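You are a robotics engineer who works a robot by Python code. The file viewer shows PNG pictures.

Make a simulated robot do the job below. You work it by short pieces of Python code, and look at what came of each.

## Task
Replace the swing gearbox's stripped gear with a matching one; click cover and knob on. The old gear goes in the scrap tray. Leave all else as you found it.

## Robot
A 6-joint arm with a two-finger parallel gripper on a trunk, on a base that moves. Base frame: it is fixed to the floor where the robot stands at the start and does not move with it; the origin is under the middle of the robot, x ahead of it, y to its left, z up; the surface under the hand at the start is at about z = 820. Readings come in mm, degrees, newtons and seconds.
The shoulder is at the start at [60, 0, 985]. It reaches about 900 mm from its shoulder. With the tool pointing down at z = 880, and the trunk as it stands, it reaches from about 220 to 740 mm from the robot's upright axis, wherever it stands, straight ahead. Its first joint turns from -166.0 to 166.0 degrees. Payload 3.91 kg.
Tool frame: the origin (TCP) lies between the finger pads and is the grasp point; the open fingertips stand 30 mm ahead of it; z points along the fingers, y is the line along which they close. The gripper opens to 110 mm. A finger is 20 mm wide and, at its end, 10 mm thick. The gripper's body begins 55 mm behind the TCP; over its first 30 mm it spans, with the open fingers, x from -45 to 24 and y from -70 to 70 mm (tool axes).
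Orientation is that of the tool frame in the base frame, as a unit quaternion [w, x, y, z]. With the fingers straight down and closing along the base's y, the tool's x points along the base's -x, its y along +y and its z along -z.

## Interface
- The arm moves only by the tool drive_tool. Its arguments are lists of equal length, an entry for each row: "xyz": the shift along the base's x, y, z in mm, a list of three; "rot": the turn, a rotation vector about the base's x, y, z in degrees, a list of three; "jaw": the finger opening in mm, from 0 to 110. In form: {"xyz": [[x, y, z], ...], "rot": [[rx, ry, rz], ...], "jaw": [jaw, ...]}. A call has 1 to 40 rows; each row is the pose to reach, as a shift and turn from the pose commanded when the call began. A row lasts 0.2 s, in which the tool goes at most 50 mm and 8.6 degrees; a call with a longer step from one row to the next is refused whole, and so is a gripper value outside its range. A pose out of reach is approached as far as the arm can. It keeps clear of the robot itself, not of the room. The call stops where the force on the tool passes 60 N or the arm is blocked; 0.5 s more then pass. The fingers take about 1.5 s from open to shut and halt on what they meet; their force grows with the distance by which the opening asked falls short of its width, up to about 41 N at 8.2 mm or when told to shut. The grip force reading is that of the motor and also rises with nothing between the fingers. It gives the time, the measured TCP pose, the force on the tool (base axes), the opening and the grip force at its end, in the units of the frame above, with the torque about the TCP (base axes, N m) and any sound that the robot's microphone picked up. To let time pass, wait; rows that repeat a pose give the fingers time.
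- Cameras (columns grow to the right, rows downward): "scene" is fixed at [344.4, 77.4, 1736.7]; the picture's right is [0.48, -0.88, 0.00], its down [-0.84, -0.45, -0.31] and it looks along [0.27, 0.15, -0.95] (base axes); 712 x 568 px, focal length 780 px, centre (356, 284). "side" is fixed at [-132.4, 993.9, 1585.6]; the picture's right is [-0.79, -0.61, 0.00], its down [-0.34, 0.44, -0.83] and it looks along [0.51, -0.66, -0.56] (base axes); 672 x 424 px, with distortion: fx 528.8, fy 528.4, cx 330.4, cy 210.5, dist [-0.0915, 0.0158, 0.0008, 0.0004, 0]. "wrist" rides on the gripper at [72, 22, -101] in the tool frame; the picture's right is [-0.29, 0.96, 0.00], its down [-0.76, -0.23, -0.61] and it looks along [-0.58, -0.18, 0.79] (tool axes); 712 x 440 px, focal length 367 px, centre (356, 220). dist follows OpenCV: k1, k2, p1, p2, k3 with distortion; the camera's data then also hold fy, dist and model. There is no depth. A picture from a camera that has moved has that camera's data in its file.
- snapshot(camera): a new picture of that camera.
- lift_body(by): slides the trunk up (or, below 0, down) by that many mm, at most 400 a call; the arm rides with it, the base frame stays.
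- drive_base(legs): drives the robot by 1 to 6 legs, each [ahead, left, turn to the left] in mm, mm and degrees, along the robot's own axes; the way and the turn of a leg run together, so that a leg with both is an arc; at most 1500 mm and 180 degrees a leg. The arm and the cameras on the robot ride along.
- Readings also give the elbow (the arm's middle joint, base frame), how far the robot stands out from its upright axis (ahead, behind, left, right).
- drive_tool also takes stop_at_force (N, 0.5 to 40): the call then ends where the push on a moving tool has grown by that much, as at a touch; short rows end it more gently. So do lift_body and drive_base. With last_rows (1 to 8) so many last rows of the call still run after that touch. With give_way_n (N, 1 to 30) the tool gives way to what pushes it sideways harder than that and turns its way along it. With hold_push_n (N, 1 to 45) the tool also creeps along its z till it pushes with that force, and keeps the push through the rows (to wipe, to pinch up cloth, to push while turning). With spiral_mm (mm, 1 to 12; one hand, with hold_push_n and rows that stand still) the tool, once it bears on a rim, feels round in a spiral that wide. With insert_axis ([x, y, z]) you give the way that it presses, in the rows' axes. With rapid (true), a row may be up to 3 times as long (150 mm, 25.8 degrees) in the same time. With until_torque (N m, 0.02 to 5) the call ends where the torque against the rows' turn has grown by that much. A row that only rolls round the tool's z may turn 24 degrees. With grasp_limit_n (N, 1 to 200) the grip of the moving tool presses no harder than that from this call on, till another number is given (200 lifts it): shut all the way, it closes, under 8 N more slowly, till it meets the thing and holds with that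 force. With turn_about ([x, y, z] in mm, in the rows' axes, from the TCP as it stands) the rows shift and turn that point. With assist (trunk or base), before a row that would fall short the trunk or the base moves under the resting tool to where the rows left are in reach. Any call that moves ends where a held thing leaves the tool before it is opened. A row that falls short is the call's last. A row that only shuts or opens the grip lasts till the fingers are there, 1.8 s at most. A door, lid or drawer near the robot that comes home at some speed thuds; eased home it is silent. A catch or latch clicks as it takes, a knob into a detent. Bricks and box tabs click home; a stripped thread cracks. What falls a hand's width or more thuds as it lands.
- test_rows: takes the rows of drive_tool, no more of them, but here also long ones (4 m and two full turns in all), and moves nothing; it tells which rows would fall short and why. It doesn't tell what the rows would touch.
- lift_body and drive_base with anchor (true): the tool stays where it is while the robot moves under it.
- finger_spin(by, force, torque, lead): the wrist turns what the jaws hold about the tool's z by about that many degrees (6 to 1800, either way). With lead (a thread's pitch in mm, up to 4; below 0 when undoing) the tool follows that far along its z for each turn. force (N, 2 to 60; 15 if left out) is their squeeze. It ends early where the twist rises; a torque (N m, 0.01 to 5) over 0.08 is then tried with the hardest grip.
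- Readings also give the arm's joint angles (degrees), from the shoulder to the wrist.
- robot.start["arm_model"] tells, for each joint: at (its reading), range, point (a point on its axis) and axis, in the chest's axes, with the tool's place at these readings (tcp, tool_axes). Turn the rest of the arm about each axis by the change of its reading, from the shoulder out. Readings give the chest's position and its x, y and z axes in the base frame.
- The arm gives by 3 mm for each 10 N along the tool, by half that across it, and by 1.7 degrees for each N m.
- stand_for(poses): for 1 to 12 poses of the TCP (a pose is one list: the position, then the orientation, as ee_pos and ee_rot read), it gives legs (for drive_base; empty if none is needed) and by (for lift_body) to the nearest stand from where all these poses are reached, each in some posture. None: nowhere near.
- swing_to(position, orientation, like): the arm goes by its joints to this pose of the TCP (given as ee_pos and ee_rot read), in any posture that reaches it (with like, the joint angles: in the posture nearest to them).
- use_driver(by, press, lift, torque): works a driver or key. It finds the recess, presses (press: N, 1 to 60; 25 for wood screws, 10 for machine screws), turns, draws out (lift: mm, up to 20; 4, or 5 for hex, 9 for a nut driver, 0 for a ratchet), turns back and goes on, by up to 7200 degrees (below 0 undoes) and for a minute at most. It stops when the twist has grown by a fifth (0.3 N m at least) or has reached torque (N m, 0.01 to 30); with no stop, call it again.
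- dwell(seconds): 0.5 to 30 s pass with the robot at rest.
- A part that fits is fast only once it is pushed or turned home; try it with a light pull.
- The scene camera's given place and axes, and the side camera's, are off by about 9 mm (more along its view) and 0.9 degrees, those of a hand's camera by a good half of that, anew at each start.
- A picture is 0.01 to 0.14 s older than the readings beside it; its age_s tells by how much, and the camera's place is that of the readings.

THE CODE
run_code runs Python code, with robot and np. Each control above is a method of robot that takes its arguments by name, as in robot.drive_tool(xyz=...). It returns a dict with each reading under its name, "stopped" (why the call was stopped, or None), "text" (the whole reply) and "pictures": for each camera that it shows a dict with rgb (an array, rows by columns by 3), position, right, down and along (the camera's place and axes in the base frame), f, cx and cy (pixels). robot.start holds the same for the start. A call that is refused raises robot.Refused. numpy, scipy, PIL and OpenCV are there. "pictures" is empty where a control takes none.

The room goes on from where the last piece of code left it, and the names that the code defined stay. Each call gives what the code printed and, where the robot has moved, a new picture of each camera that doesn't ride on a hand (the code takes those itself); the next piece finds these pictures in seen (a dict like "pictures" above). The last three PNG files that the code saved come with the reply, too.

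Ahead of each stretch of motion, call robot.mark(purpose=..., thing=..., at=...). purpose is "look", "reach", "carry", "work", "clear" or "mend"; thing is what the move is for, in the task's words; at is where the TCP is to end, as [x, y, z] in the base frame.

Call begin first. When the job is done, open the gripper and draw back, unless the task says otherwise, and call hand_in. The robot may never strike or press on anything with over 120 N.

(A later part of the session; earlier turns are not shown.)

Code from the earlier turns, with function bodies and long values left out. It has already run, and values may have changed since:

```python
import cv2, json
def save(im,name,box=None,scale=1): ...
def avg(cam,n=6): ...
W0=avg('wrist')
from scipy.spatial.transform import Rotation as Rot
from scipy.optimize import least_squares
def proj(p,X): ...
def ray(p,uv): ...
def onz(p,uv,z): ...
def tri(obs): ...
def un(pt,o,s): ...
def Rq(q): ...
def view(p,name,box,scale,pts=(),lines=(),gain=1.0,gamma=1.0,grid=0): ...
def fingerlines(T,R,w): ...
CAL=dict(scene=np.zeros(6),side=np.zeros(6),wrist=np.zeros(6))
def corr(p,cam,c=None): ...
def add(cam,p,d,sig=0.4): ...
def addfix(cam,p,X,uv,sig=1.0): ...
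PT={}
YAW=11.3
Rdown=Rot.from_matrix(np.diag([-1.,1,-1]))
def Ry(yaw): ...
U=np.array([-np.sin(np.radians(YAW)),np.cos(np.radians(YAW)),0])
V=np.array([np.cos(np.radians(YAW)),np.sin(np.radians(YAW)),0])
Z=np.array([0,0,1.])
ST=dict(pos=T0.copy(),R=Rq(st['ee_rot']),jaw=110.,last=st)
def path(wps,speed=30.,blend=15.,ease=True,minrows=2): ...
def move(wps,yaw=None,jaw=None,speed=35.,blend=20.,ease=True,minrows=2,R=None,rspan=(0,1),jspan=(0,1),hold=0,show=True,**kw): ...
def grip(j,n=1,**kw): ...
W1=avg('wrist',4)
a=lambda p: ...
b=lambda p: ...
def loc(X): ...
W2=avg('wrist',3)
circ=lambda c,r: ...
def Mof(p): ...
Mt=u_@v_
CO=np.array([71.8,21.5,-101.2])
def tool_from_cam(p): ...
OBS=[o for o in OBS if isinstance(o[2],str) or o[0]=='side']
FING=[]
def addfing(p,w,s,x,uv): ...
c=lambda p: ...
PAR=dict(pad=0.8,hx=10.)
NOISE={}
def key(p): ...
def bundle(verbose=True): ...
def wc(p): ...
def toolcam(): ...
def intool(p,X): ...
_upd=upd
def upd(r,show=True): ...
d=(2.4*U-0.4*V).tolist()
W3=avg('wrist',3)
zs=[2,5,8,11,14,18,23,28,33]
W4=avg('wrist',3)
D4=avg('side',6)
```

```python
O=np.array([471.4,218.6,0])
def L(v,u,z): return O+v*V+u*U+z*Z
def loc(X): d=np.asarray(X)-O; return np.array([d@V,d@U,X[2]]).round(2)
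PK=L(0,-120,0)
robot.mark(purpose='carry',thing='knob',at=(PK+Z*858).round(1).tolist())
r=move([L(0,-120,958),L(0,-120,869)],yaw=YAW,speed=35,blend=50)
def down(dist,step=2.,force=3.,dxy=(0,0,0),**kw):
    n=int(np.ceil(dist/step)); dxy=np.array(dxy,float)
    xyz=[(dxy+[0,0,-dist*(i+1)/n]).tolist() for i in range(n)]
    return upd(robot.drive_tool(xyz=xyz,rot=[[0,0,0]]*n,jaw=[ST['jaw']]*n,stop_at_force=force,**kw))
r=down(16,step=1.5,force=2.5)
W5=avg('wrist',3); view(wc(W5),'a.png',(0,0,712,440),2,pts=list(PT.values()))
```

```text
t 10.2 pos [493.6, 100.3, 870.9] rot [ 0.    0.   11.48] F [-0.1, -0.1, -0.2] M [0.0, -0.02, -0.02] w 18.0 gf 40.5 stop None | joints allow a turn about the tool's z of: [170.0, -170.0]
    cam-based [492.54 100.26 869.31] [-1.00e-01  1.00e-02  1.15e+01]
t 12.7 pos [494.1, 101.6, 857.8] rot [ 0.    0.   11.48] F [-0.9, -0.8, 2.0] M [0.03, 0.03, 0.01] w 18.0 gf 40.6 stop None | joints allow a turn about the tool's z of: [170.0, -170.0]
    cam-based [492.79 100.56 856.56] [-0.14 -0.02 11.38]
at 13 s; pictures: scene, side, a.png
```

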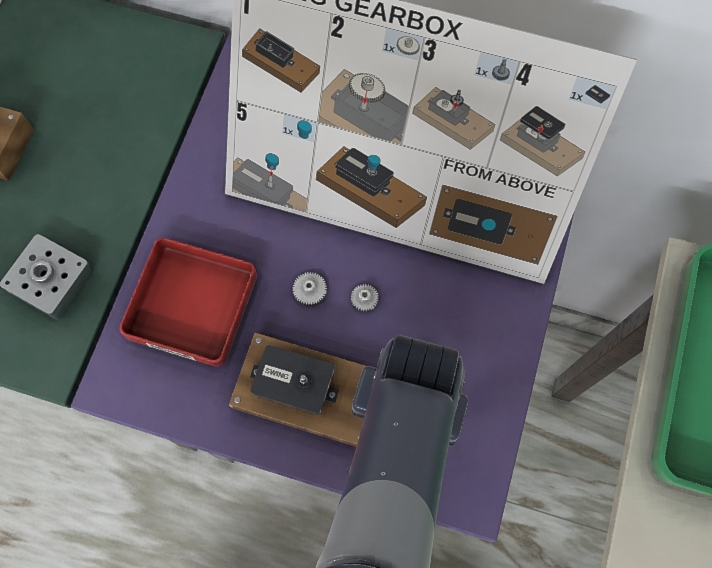

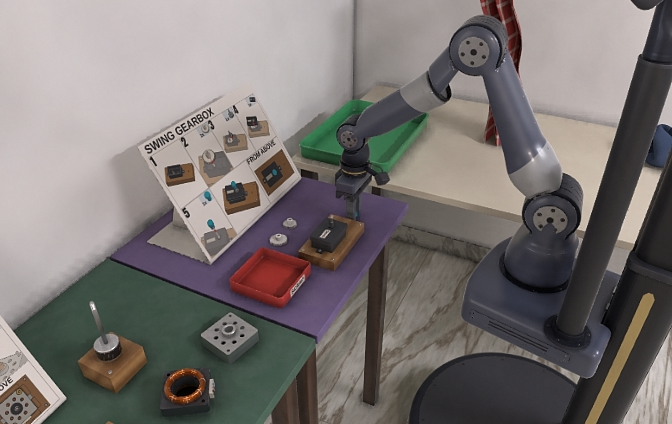

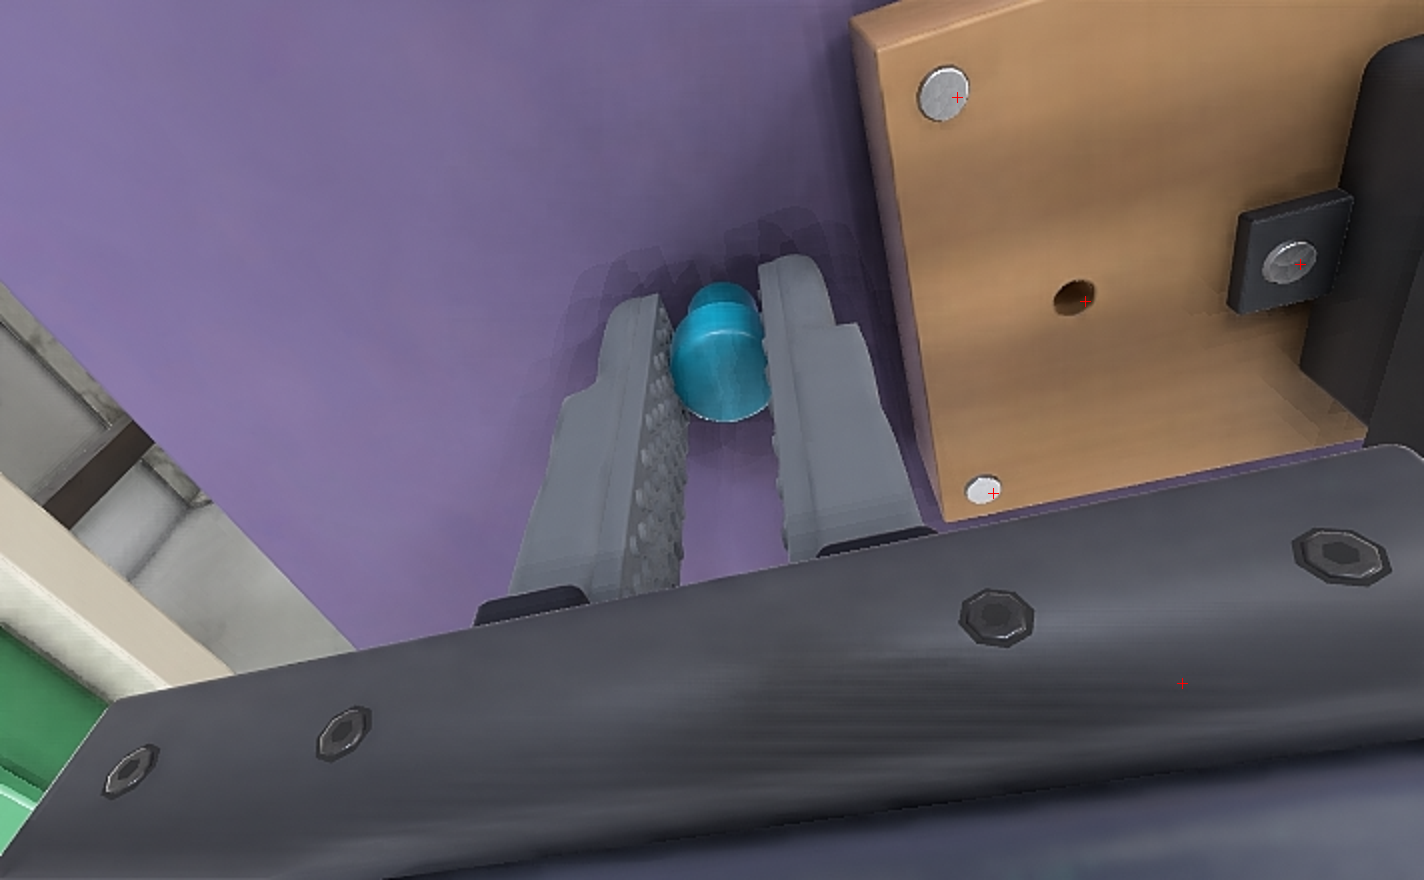

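```python
print(r['text'])
r=upd(robot.dwell(seconds=0.6))
view(W5,'a.png',(400,0,712,290),4)
S5=avg('scene',5)
```

```text
time_s: 12.7
ee_pos: [494.1, 101.6, 857.8]
ee_rot: [0.0, -0.1, 0.995, 0.0]
wrist_force: [-0.9, -0.8, 2.0]
ft_torque: [0.03, 0.03, 0.01]
grip_width: 18.0
gripper_force: 40.6
joint angles: [-13.1, 37.5, 0.0, 90.3, 0.0, 52.1, 1.7]
elbow: [251.7, 43.7, 1293.0]
joints allow a turn about the tool's z of: [170.0, -170.0]
trunk travel left (down, up): [-425.0, 165.0]
robot x, y, heading: [-1.0, -2.4, -0.1]
stands out: [546.0, 296.0, 296.0, 296.0]
chest position: [0.1, 0.2, 985.3]
chest axes: [[1.0, 0.0, -0.0007], [0.0, 1.0, -0.0007], [0.0007, 0.0007, 1.0]]
t 13.3 pos [494.1, 101.6, 857.8] rot [ 0.    0.   11.48] F [0.1, -0.3, 2.4] M [-0.01, 0.01, 0.05] w 18.0 gf 41.0 stop None | mean force: [-0.11, 0.0, 1.71]
    cam-based [492.82 100.61 856.51] [-0.16  0.02 11.38]
at 13 s; pictures: scene, side, a.png
```

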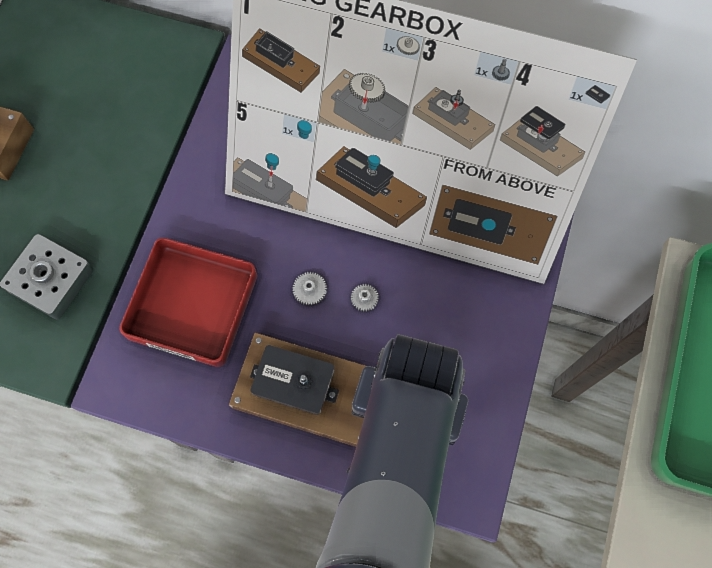

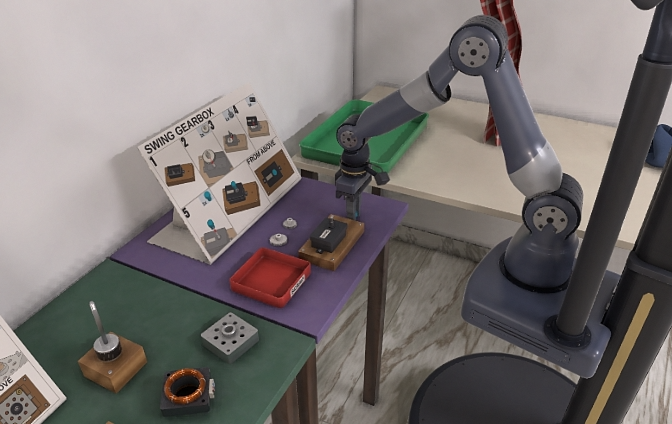

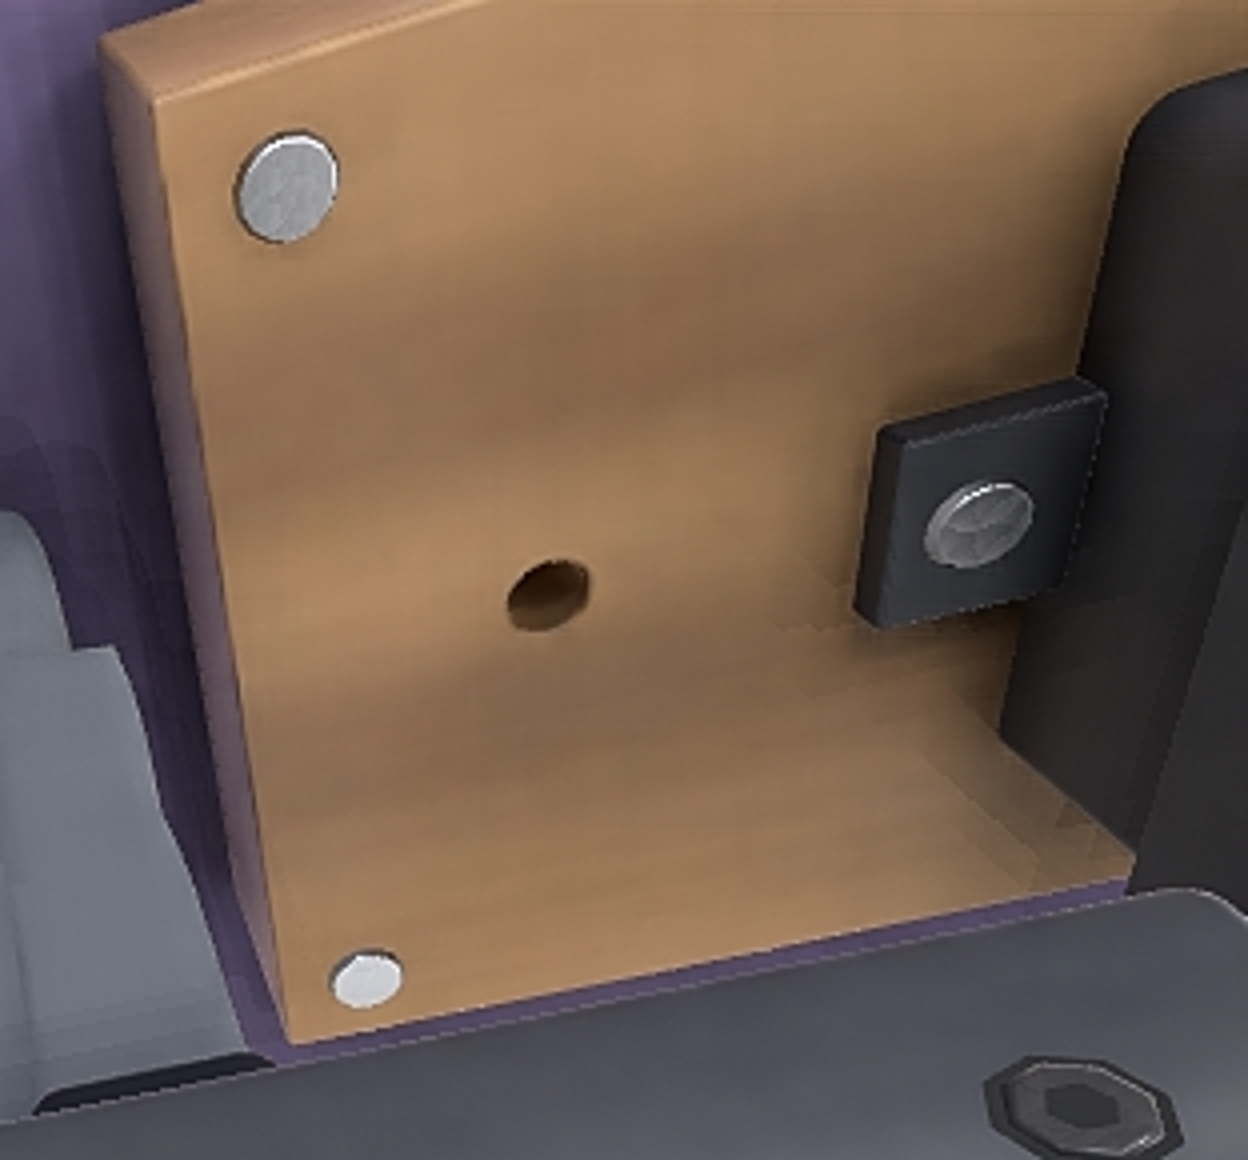

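```python
def blob(p,name,rad_mm=6.5,q=None):
    q=q or wc(p); X=PT[name]; uv=proj(q,X); img=np.asarray(p['rgb'],float)
    if not(8<uv[0]<704 and 8<uv[1]<432): return None
    rp=int(rad_mm*q['f']/((X-q['position'])@q['along']))+4
    x0,y0=int(uv[0])-rp,int(uv[1])-rp
    if x0<0 or y0<0 or x0+2*rp>=img.shape[1] or y0+2*rp>=img.shape[0]: return None
    sub=cv2.resize(img[y0:y0+2*rp,x0:x0+2*rp].astype(np.float32),None,fx=4,fy=4,interpolation=cv2.INTER_CUBIC)
    if name=='hole':
        g=sub[...,0]; m=g<(np.median(g)*0.72)
    else:
        g=(sub[...,0]-sub[...,2])/(sub.sum(2)+1); bg=np.percentile(g,70); m=(g<bg*0.45)&(sub.mean(2)>0.8*np.median(sub.mean(2)))
    n,lab,stt,cen=cv2.connectedComponentsWithStats(m.astype(np.uint8))
    best=None
    for i in range(1,n):
        x,y,w_,h_,A=stt[i]
        if x==0 or y==0 or x+w_>=m.shape[1] or y+h_>=m.shape[0] or A<150: continue
        if best is None or A>stt[best][4]: best=i
    if best is None: return None
    return (cen[best]+0.5)/4+[x0,y0]
for nm,p in dict(W1=W1,W2=W2,W3=W3,W4=W4,W5=W5).items():
    print(nm,{k:(None if (u:=blob(p,k)) is None else (u.round(1).tolist(),(u-proj(wc(p),PT[k])).round(1).tolist())) for k in ['A','B','C','D','hole']})
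e=lambda p:un(p,(400,0),4); f3=lambda p:un(p,(240,60),5); f4=lambda p:un(p,(240,20),4)
add('wrist',W5,dict(C=e((288,188)),B=e((368,980)),hole=e((549,595)),earR=e((985,522))),0.5)
add('wrist',W3,dict(B=blob(W3,'B'),hole=blob(W3,'hole'),A=blob(W3,'A'),L1=f3((764,286)),L2=f3((1153,178)),L3=f3((1167,314))),0.4)
add('wrist',W4,dict(B=blob(W4,'B'),hole=blob(W4,'hole'),A=blob(W4,'A'),L1=f4((580,286)),L2=f4((846,208)),L3=f4((859,305)),L4=f4((604,379)),small=f4((506,932))),0.4)
bundle()
```

```text
W1 {'A': ([485.8, 106.2], [0.1, 0.1]), 'B': None, 'C': ([212.0, 58.5], [-0.0, -0.1]), 'D': None, 'hole': ([266.8, 109.6], [0.2, 0.1])}
W2 {'A': ([514.6, 137.4], [-0.1, 0.4]), 'B': None, 'C': ([186.1, 82.6], [-0.3, 0.2]), 'D': None, 'hole': ([253.8, 140.8], [-0.1, 0.3])}
W3 {'A': ([509.3, 140.9], [-3.2, 0.1]), 'B': ([252.2, 206.9], [-2.1, 0.3]), 'C': ([182.4, 86.8], [-2.7, 0.7]), 'D': None, 'hole': ([250.1, 144.5], [-2.3, 0.7])}
W4 {'A': ([489.4, 117.1], [-2.3, 0.9]), 'B': ([261.6, 178.5], [-1.1, 0.7]), 'C': ([202.4, 67.8], [-1.4, 1.3]), 'D': None, 'hole': ([260.4, 120.3], [-1.3, 1.1])}
W5 {'A': None, 'B': ([491.9, 245.3], [-4.8, -1.6]), 'C': ([472.4, 47.0], [-6.3, -1.6]), 'D': None, 'hole': ([537.3, 148.9], [-5.4, -1.6])}
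scene [-3.39 -9.32 -2.53  0.26 -0.05  0.27]
side [-3.04  5.84  7.71  0.23 -0.17  0.09]
wrist [-1.3   1.83  7.42 -0.13 -0.18 -0.2 ]
sd wrist [0.36 0.39 0.59 0.15 0.13 0.1 ] {'pad': np.float64(0.9338805499204901), 'hx': np.float64(9.877659802969093)}
A [493.7 295.  846.4] [0.6 0.5 0.9]
B [523.  148.8 846.4] [0.6 0.4 0.9]
C [450.4 134.2 846.4] [0.5 0.4 0.9]
D [421.3 280.6 846.4] [0.6 0.5 0.9]
L1 [462.6 232.4 877. ] [0.5 0.3 1. ]
L2 [456.4 264.1 877. ] [0.5 0.4 1. ]
L3 [468.2 266.5 876.9] [0.5 0.4 1. ]
L4 [474.7 234.7 877. ] [0.5 0.3 1. ]
big [584.3 278.4 835.8] [0.9 0.6 1.3]
earL [459.7 276.9 849.7] [0.7 0.6 1.1]
earR [477.9 187.2 849.7] [0.6 0.6 1. ]
hole [483.3 158.1 845.6] [0.5 0.3 0.8]
knob [471.7 217.9 915.7] [0.6 0.3 1. ]
small [606.3 212.8 835.8] [1.  0.5 1.2]
noise [ 309.7  297.7 1235.2] [-0.37  0.09 -0.19 -0.05 -0.1  -0.03]
noise [ 396.1  224.5 1029.9] [ 0.53 -0.03 -0.24  0.04  0.04  0.06]
noise [ 396.8  226.6 1062.2] [ 0.14 -0.21 -0.35  0.04  0.03  0.02]
noise [ 397.4  222.6 1030.7] [-0.37 -0.23  0.63  0.   -0.02 -0.01]
noise [ 398.2  224.8 1076.6] [-0.11 -0.12  0.22  0.02 -0.   -0.04]
noise [418.1 107.7 957.7] [ 0.19  0.34  0.06 -0.03  0.01  0.02]
rms 0.37 fing [ 0.2  0.8  0.1  0.4 -0.1 -1.3  0.4  0.9  0.1 -0.2 -0.1 -0.2  0.7  0.4
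 -0.4  0.6 -1.2 -1. ]
at 13 s; pictures: none, as the robot has not moved
```

```python
def locate(p,extra=None,verbose=True,names=('A','B','C','D','hole')):
    q0=corr(p,'wrist'); obs={k:u for k in names if (u:=blob(p,k,q=q0)) is not None}
    obs={k:u for k,u in obs.items() if np.linalg.norm(u-proj(q0,PT[k]))<9}
    if extra: obs.update(extra)
    for it in range(3):
        def f(x):
            q=corr(p,'wrist',CAL['wrist']+x)
            return np.concatenate([(proj(q,PT[k])-u)/0.3 for k,u in obs.items()]+[x/[.7,.7,.7,.06,.06,.06]])
        s=least_squares(f,np.zeros(6),loss='soft_l1',f_scale=2); e={k:np.abs(s.fun[2*i:2*i+2]).max() for i,k in enumerate(obs)}
        if e and max(e.values())>4 and len(obs)>2: obs.pop(max(e,key=e.get))
        else: break
    NOISE[key(p)]=s.x; q=wc(p); t=toolcam(); R=Mof(q)@Mof(t).T; T=q['position']-R@t['position']
    if verbose: print('    visual TCP local',loc(T),'rot',(Rot.from_matrix(R)*Ry(YAW).inv()).as_rotvec(degrees=True).round(2),{k:round(v*.3,1) for k,v in e.items()},'corr',s.x[:3].round(2))
    return T,Rot.from_matrix(R)
O=np.array([PT['knob'][0],PT['knob'][1],0])
for p in (W2,W3,W4,W5): locate(p)
Tk_set=locate(W5)[0]
robot.mark(purpose='clear',thing='knob',at=(ST['pos']+Z*40).round(1).tolist())
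grip(31)
W5b=avg('wrist',2)
robot.mark(purpose='reach',thing='cover',at=L(0,14,897).round(1).tolist())
r=move([ST['pos']+Z*95,L(0,14,945)],yaw=YAW,jaw=100,jspan=(0.3,0.95),blend=45)
W6=avg('wrist',3); T6,_=locate(W6)
view(wc(W6),'a.png',(0,0,712,440),2,pts=list(PT.values()))
view(W5b,'b.png',(240,60,480,280),4)
```

```text
visual TCP local [ 1.3000e-01 -2.3400e+00  9.2878e+02] rot [ 0.1  -0.08  0.15] {'A': np.float64(0.1), 'C': np.float64(0.1), 'hole': np.float64(0.1)} corr [-0.3  -0.36  0.74]
    visual TCP local [-1.0000e+00  6.2000e-01  9.2861e+02] rot [-0.02 -0.02  0.14] {'A': np.float64(0.1), 'B': np.float64(0.1), 'C': np.float64(0.2), 'hole': np.float64(0.2)} corr [ 0.67 -0.23 -0.03]
    visual TCP local [-4.4000e-01  2.0800e+00  9.6112e+02] rot [-0.14  0.02  0.09] {'A': np.float64(0.1), 'B': np.float64(0.1), 'C': np.float64(0.2), 'hole': np.float64(0.1)} corr [ 0.35 -0.36 -0.43]
    visual TCP local [  -1.89 -119.1   856.66] rot [-0.13 -0.04  0.11] {'B': np.float64(0.2), 'C': np.float64(0.2), 'hole': np.float64(0.1)} corr [0.18 0.36 0.15]
    visual TCP local [  -1.89 -119.1   856.66] rot [-0.13 -0.04  0.11] {'B': np.float64(0.2), 'C': np.float64(0.2), 'hole': np.float64(0.1)} corr [0.18 0.36 0.15]
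t 13.9 pos [493.3, 100.8, 856.2] rot [-0.11  0.   11.48] F [-0.2, -0.3, 0.0] M [-0.01, -0.03, -0.05] w 31.7 gf 0.1 stop None | mean force: [-0.3, -0.05, 0.26] / joints allow a turn about the tool's z of: [170.0, -170.0]
    cam-based [493.84 101.43 855.63] [-1.900e-01  1.000e-02  1.137e+01]
t 16.0 pos [468.8, 233.7, 945.3] rot [ 0.23  0.23 11.02] F [0.4, -0.6, -0.8] M [0.01, -0.02, -0.03] w 100.1 gf 0.2 stop None | joints allow a turn about the tool's z of: [150.0, -190.0]
    cam-based [468.21 233.55 945.43] [ 0.27  0.24 10.94]
    visual TCP local [-2.200e-01  1.474e+01  9.464e+02] rot [ 0.21  0.25 -0.36] {'A': np.float64(0.1), 'C': np.float64(0.1), 'hole': np.float64(0.2)} corr [-1.12  0.98 -0.46]
at 16 s; pictures: scene, side, a.png, b.png
```

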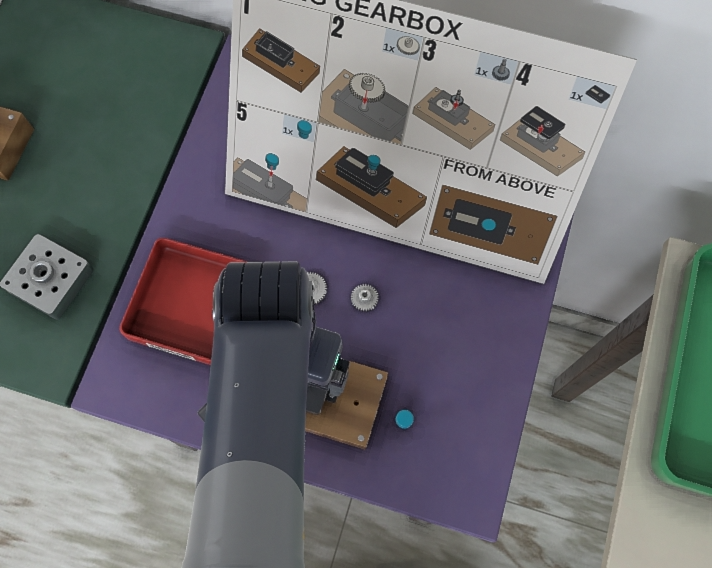

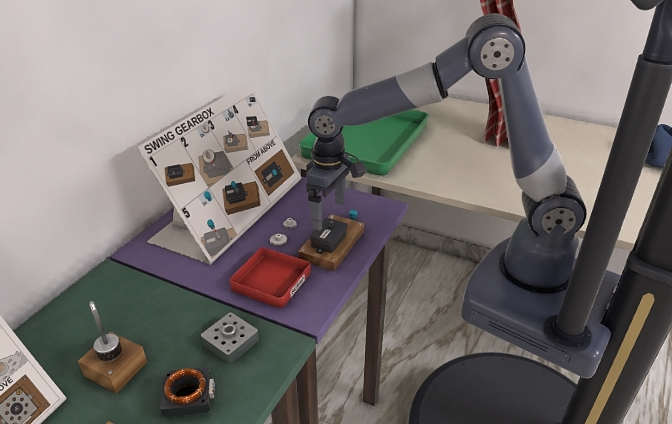

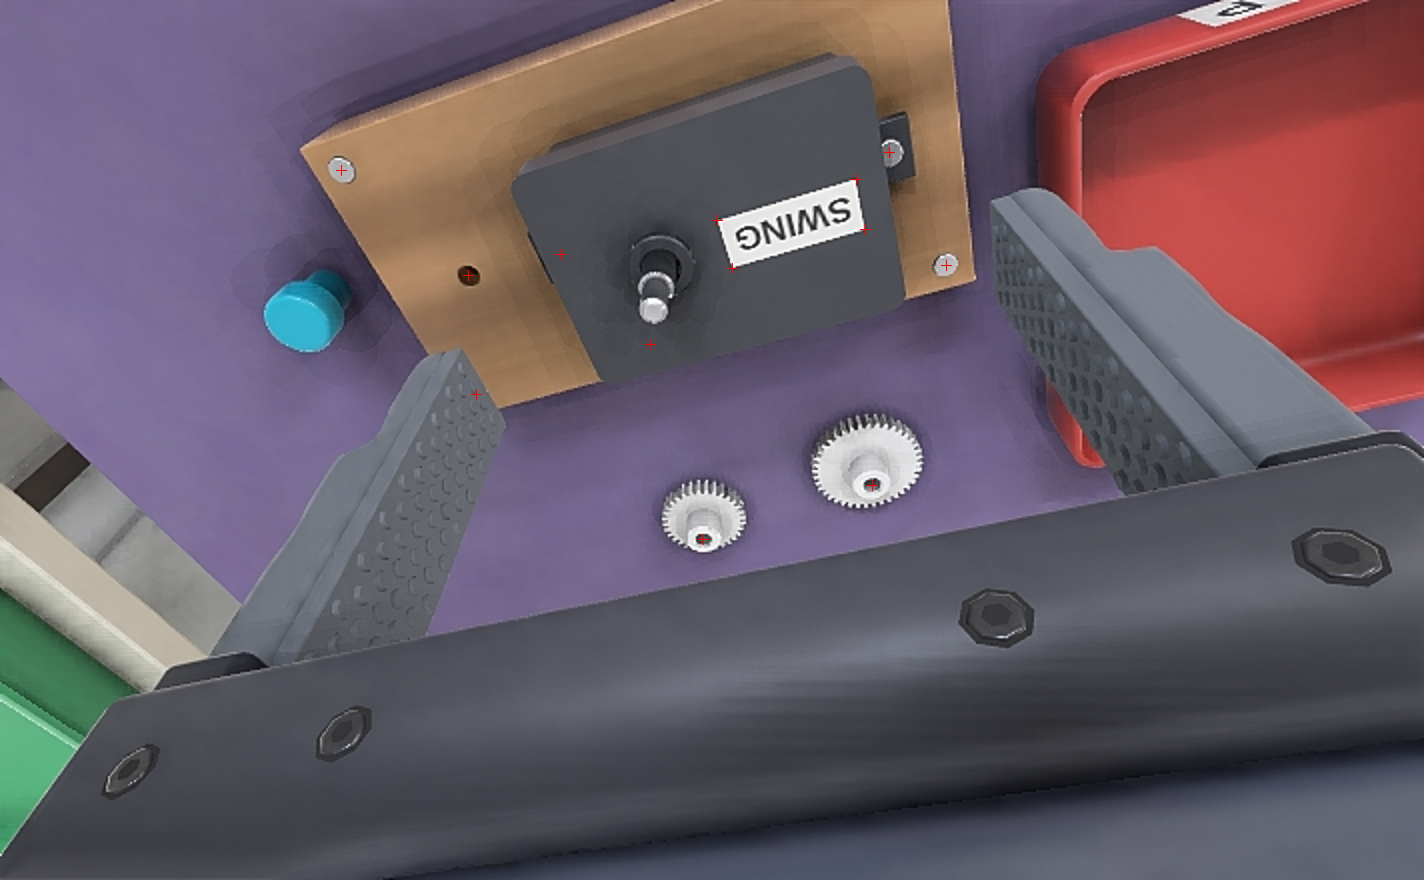

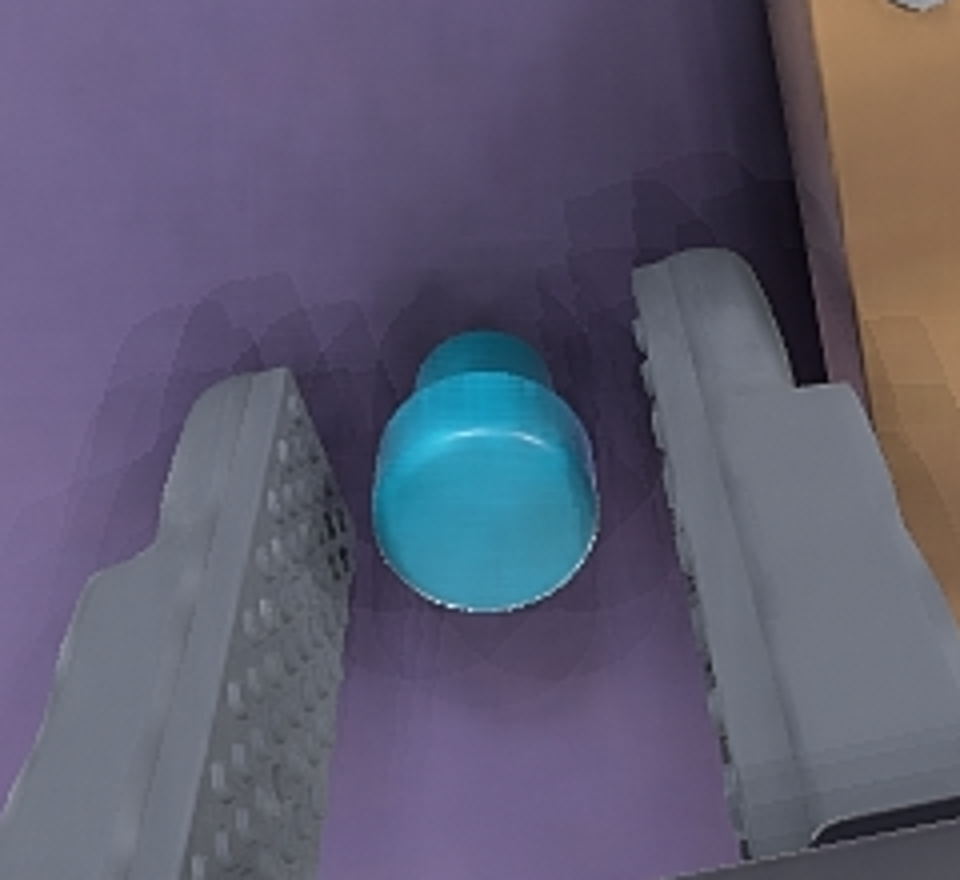

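```python
np.set_printoptions(suppress=True,precision=2)
def rrect(v0,v1,u0,u1,z,r=5):
    P=[]
    for (cv_,cu,a0) in [(v1-r,u1-r,0),(v0+r,u1-r,90),(v0+r,u0+r,180),(v1-r,u0+r,270)]:
        for t in np.radians(np.linspace(a0,a0+90,7)): P.append(L(cv_+r*np.cos(t),cu+r*np.sin(t),z))
    return P+[P[0]]
view(wc(W6),'a.png',(240,10,480,210),6,lines=[rrect(-29,29,-27,55,877),rrect(-29,29,-27,55,868)],gamma=0.7)
view(wc(W5),'b.png',(560,0,712,240),5,lines=[rrect(-29,29,-27,55,877),rrect(-29,29,-27,55,868),rrect(-26,26,-24,52,845.6)],gamma=0.5)
view(wc(W6),'c.png',(310,190,480,290),8,pts=list(PT.values()))
for k in PT: print(k,loc(PT[k]))
```

```text
A [ 36.69  71.25 846.38]
B [ 36.7  -77.86 846.38]
C [-37.28 -77.88 846.37]
D [-37.13  71.37 846.37]
big [122.24  37.28 835.81]
earL [ -0.19  60.2  849.68]
earR [  0.02 -31.35 849.7 ]
hole [ -0.4  -60.88 845.61]
knob [  0.     0.   915.66]
small [130.92 -31.41 835.84]
L1 [ -6.13  16.01 876.97]
L2 [ -6.03  48.32 876.98]
L3 [  6.05  48.31 876.95]
L4 [  6.17  15.94 876.98]
at 16 s; pictures: a.png, b.png, c.png
```

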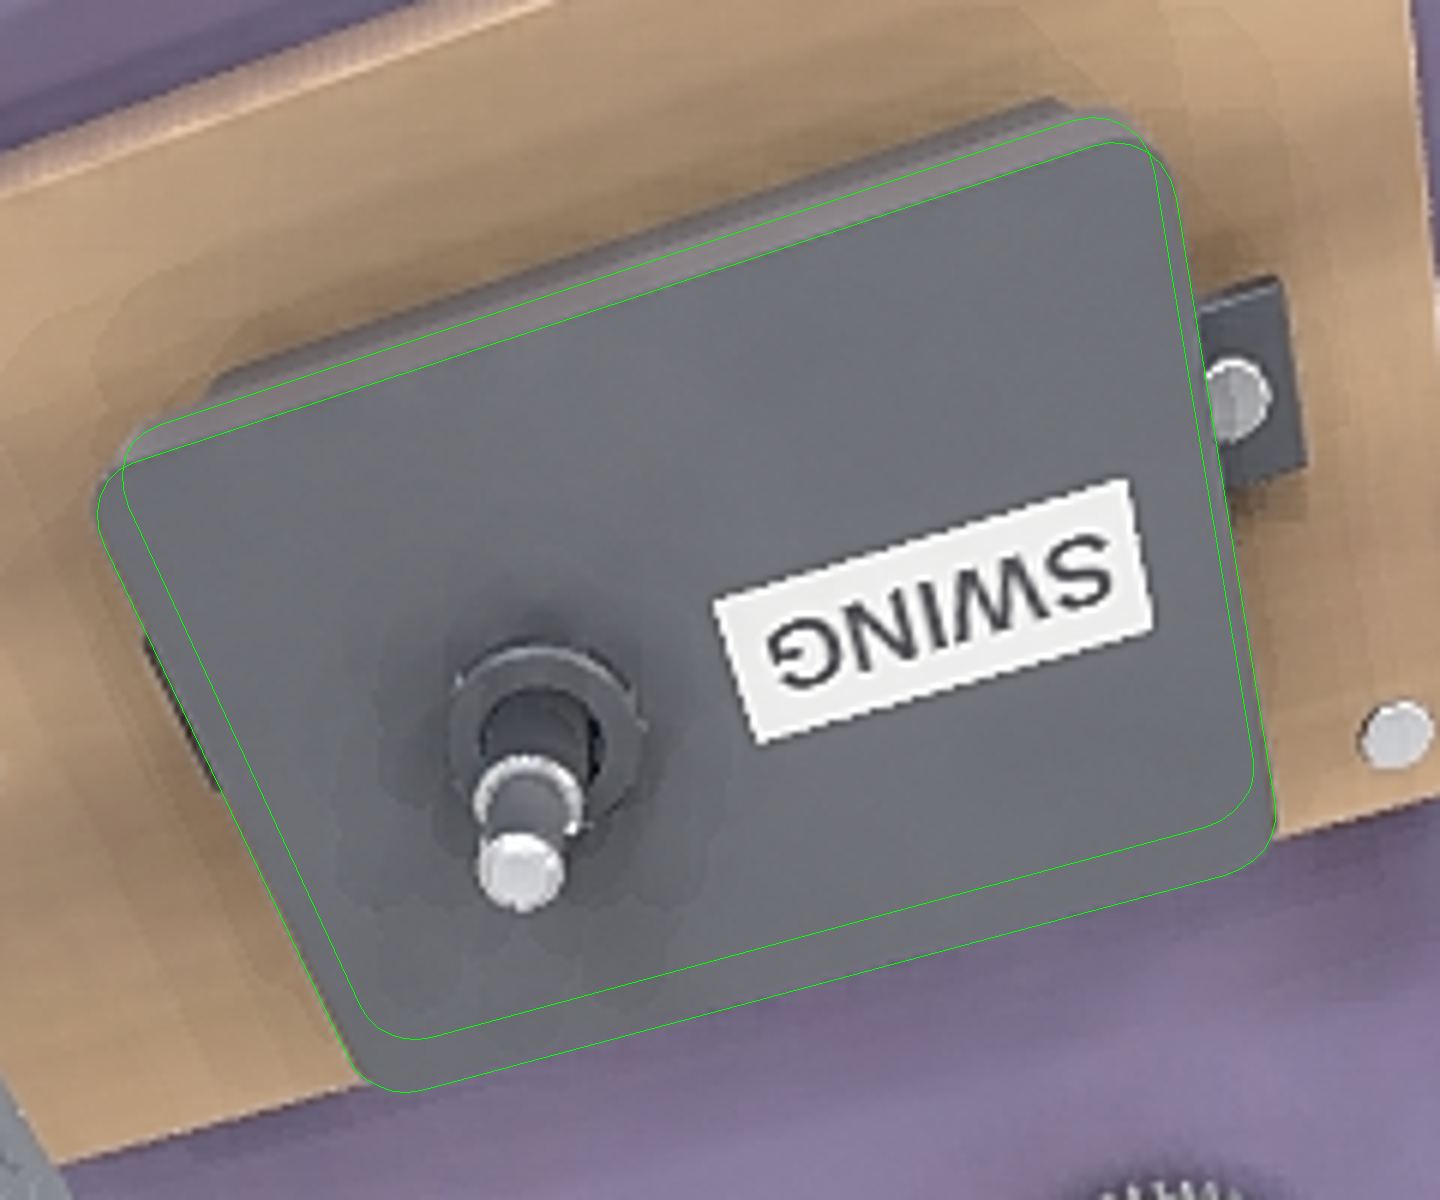

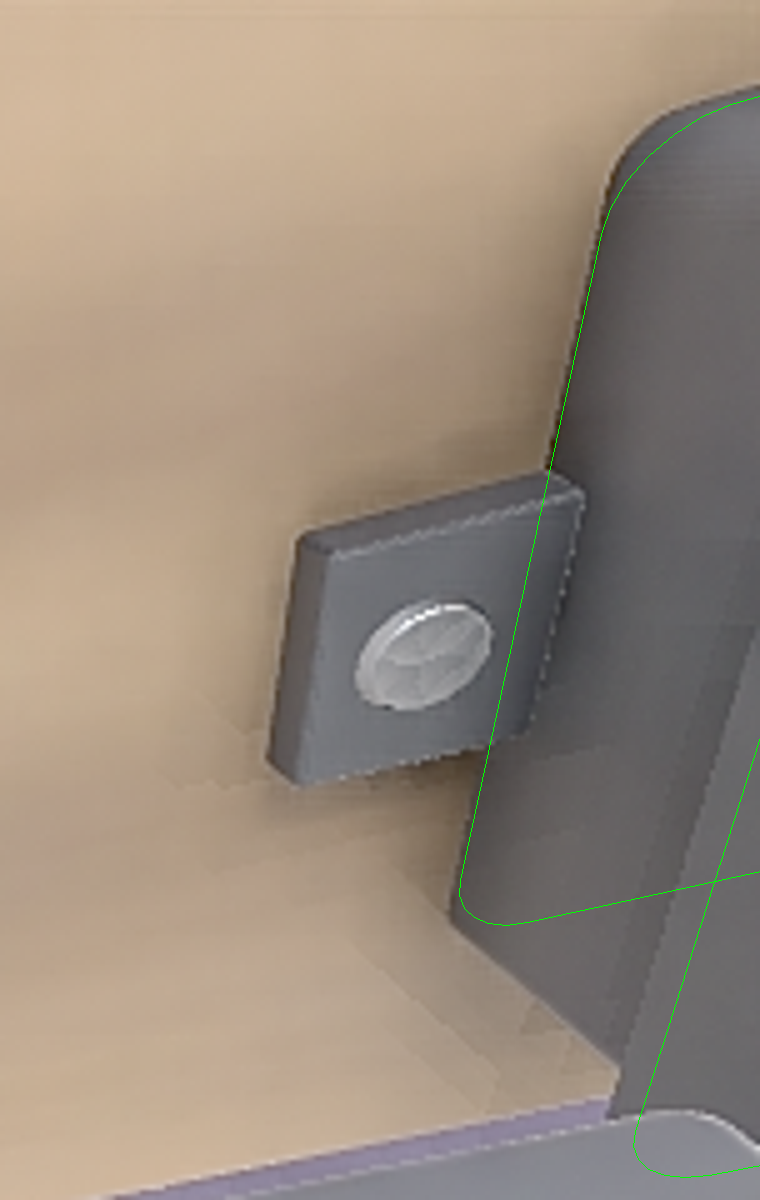

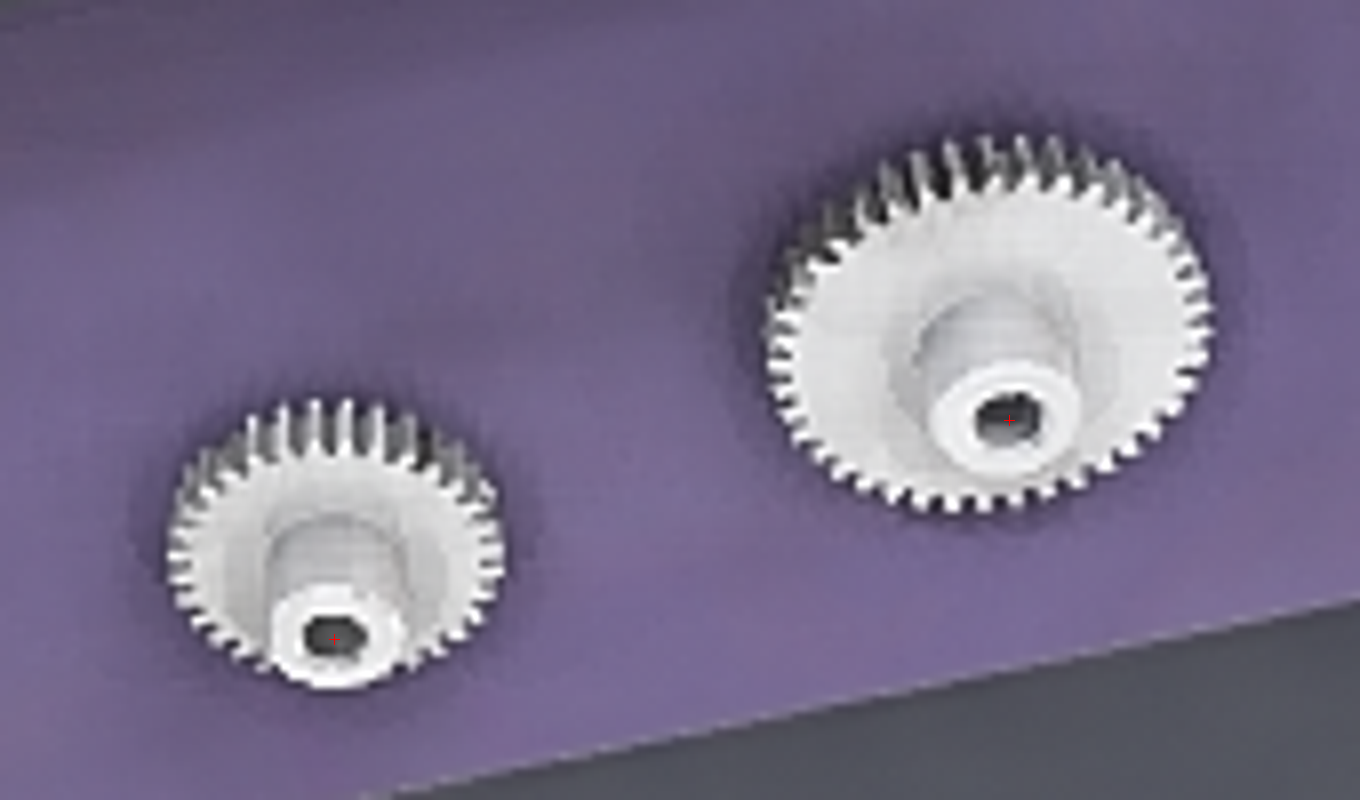

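```python
def vis(n=2,**kw):
    p=avg('wrist',n); T,R=locate(p,**kw); ST['pos']=T; ST['R']=R; return p
ST['pos'],ST['R']=locate(W6,verbose=False)
r=move(L(0,14.2,898.5),yaw=YAW,jaw=93,speed=20)
W7=vis()
view(wc(W7),'a.png',(160,10,560,290),3.5,lines=[rrect(-29,29,-27,55,877),rrect(-29,29,-27,55,866.5)],gamma=0.7)
```

```text
t 17.5 pos [468.7, 230.0, 896.9] rot [-0.11 -0.11 11.48] F [0.4, 0.5, -0.5] M [0.04, 0.04, 0.01] w 93.2 gf 0.0 stop None | joints allow a turn about the tool's z of: [150.0, -190.0]
    cam-based [468.47 230.96 897.06] [-0.13 -0.17 11.5 ]
    visual TCP local [ -1.3   13.84 898.46] rot [-0.11 -0.19  0.2 ] {'C': np.float64(0.3), 'hole': np.float64(0.4)} corr [ 0.21  0.27 -1.57]
at 17 s; pictures: scene, side, a.png
```

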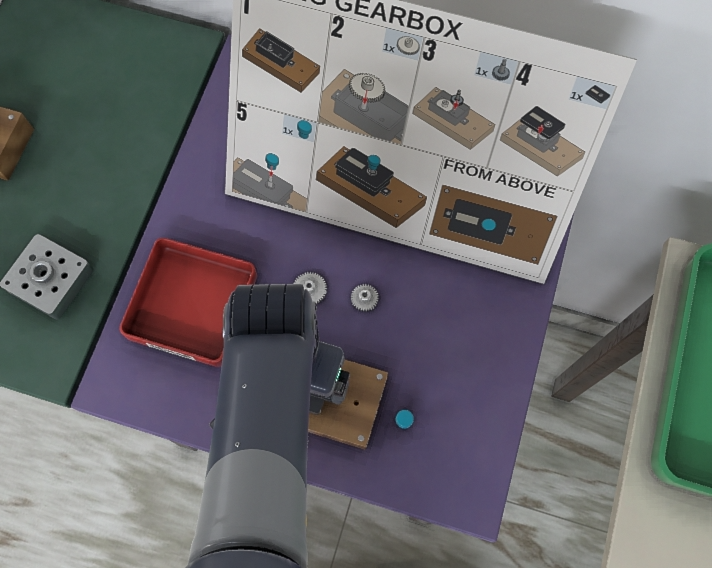

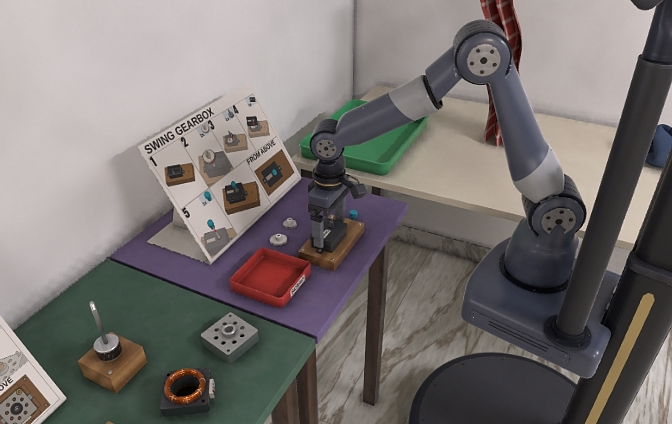

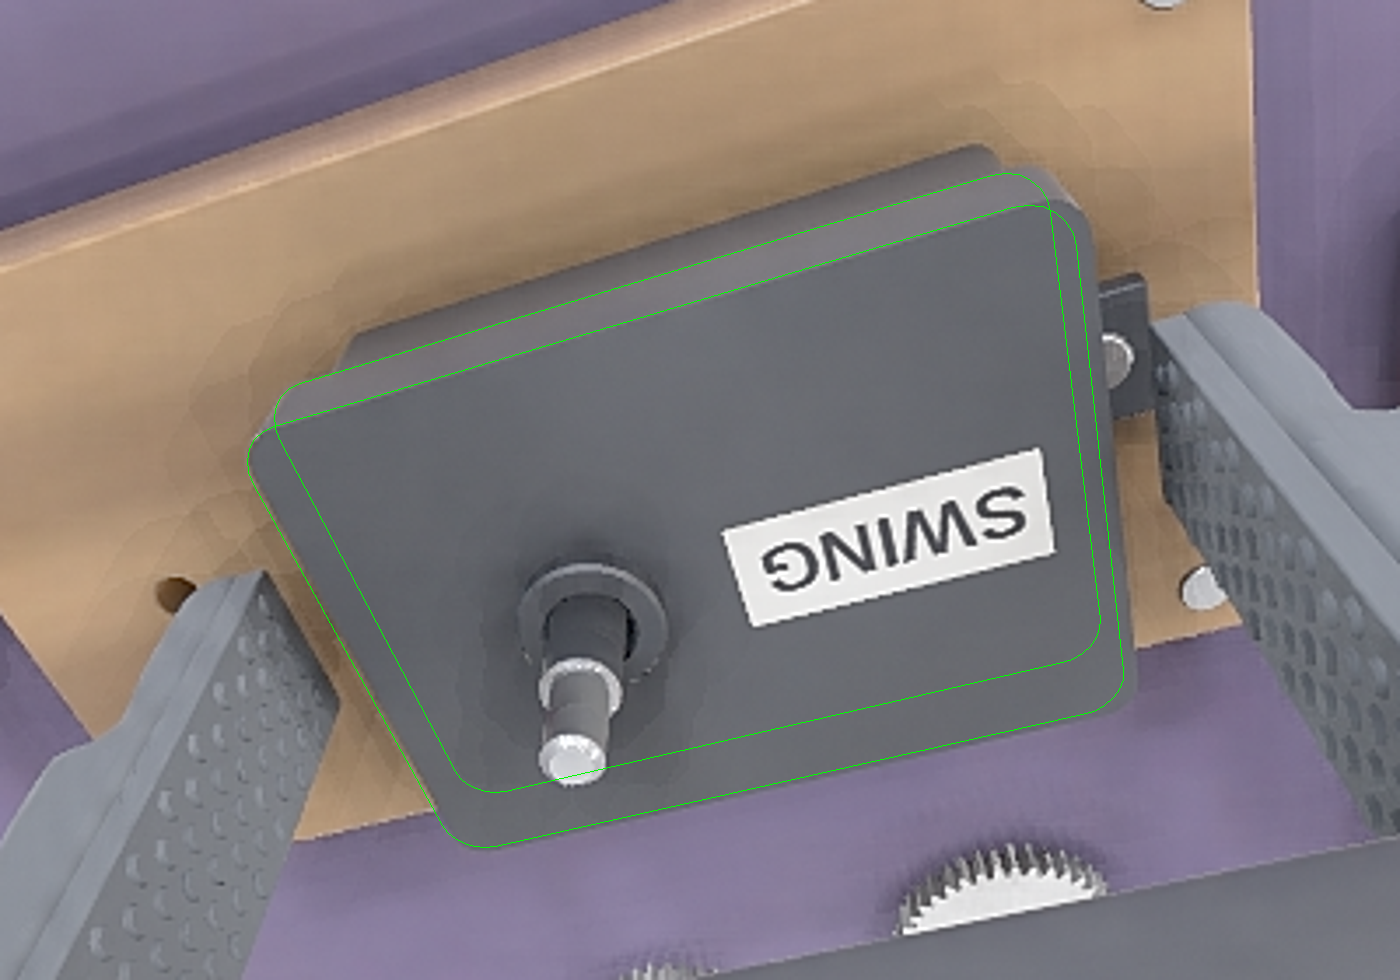

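```python
g=lambda p:un(p,(160,10),3.5); g6=lambda p:un(p,(240,10),6)
ex=dict(L1=g((722,531)),L2=g((1040,448)),L3=g((1055,552)),L4=g((752,627)))
add('wrist',W7,dict(ex,C=blob(W7,'C'),shaft=g((574,766))),0.4)
add('wrist',W6,dict(A=blob(W6,'A'),C=blob(W6,'C'),hole=blob(W6,'hole'),L1=g6((713,601)),L2=g6((1128,477)),L3=g6((1154,629)),L4=g6((759,746)),shaft=g6((522,877)),big=un((1008,418),(310,190),8),small=un((335,637),(310,190),8)),0.4)
add('wrist',W4,dict(shaft=f4((466,453))),0.4)
add('scene',S5,dict(D=np.array([237.2,400.3])),1.0)
bundle()
T7,R7=locate(W7,extra=ex,names=('C',)); ST['pos'],ST['R']=T7,R7
print('shaft',loc(PT['shaft']),'knob',loc(PT['knob']))
```

```text
scene [-3.5  -9.07 -2.99  0.29 -0.05  0.29]
side [-2.58  5.43  6.33  0.2  -0.2   0.09]
wrist [-1.33  1.78  7.37 -0.15 -0.17 -0.2 ]
sd wrist [0.34 0.38 0.59 0.14 0.12 0.1 ] {'pad': np.float64(0.9426435934724203), 'hx': np.float64(9.882363883801066)}
A [493.9 295.3 846. ] [0.5 0.4 0.8]
B [523.2 149.  846.1] [0.6 0.4 0.8]
C [450.5 134.4 846. ] [0.4 0.3 0.8]
D [421.3 280.9 846. ] [0.6 0.5 0.8]
L1 [462.7 232.7 876.6] [0.5 0.2 0.9]
L2 [456.4 264.4 876.7] [0.5 0.3 0.9]
L3 [468.3 266.8 876.6] [0.5 0.3 0.9]
L4 [474.8 235.1 876.6] [0.5 0.3 0.9]
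big [584.6 278.7 835.3] [0.9 0.5 1.1]
earL [459.8 277.2 849.4] [0.7 0.5 1. ]
earR [478.  187.4 849.5] [0.6 0.6 1. ]
hole [483.4 158.4 845.3] [0.5 0.3 0.8]
knob [471.8 218.1 915.4] [0.6 0.3 1. ]
shaft [471.7 218.  902.1] [0.6 0.3 1. ]
small [606.6 213.1 835.4] [0.9 0.4 1.1]
noise [ 309.7  297.7 1235.2] [-0.28  0.03 -0.23 -0.03 -0.08 -0.03]
noise [393.5 237.9 998. ] [-0.4  -0.3  -0.16  0.02 -0.02 -0.01]
noise [ 394.1  240.6 1047. ] [-0.61  0.65 -0.36 -0.08 -0.08 -0.03]
noise [ 396.1  224.5 1029.9] [ 0.72 -0.1  -0.11  0.04  0.07  0.07]
noise [ 396.8  226.6 1062.2] [ 0.39 -0.29 -0.22  0.04  0.04  0.03]
noise [ 397.4  222.6 1030.7] [-0.18 -0.28  0.78  0.01  0.   -0.  ]
noise [ 398.2  224.8 1076.6] [ 0.07 -0.15  0.29  0.03  0.02 -0.02]
noise [418.1 107.7 957.7] [ 0.28  0.29  0.12 -0.02  0.01  0.02]
rms 0.37 fing [ 0.2  0.8  0.2  0.4 -0.1 -1.3  0.4  0.9  0.1 -0.2 -0.  -0.2  0.7  0.4
 -0.3  0.6 -1.2 -1. ]
    visual TCP local [ -1.13  13.12 897.01] rot [-0.11 -0.18  0.21] {'C': np.float64(0.0), 'L1': np.float64(0.2), 'L2': np.float64(0.1), 'L3': np.float64(0.1), 'L4': np.float64(0.2)} corr [-0.44 -0.32 -0.2 ]
shaft [ -0.     0.11 902.07] knob [  0.12   0.21 915.43]
at 17 s; pictures: none, as the robot has not moved
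```

```python
d=(1.0*V+1.1*U+1.0*Z).tolist()
r=upd(robot.drive_tool(xyz=[d,d,d],rot=[[0.1,0.15,-0.1]]*3,jaw=[89,86,0])); ST['jaw']=0
W8=avg('wrist',3); view(wc(W8),'a.png',(160,10,560,290),3.5,lines=[rrect(-29,29,-26.7,55.5,876.6)],gamma=0.7)
```

```text
t 18.8 pos [470.2, 232.4, 898.7] rot [ 0.34  0.23 11.36] F [-2.0, 2.1, 1.3] M [0.05, -0.03, 0.02] w 81.0 gf 40.5 stop None | mean force: [-0.65, 0.98, 0.28] / joints allow a turn about the tool's z of: [150.0, -190.0]
    cam-based [468.45 231.7  897.2 ] [ 0.3   0.02 11.45]
at 19 s; pictures: scene, side, a.png
```

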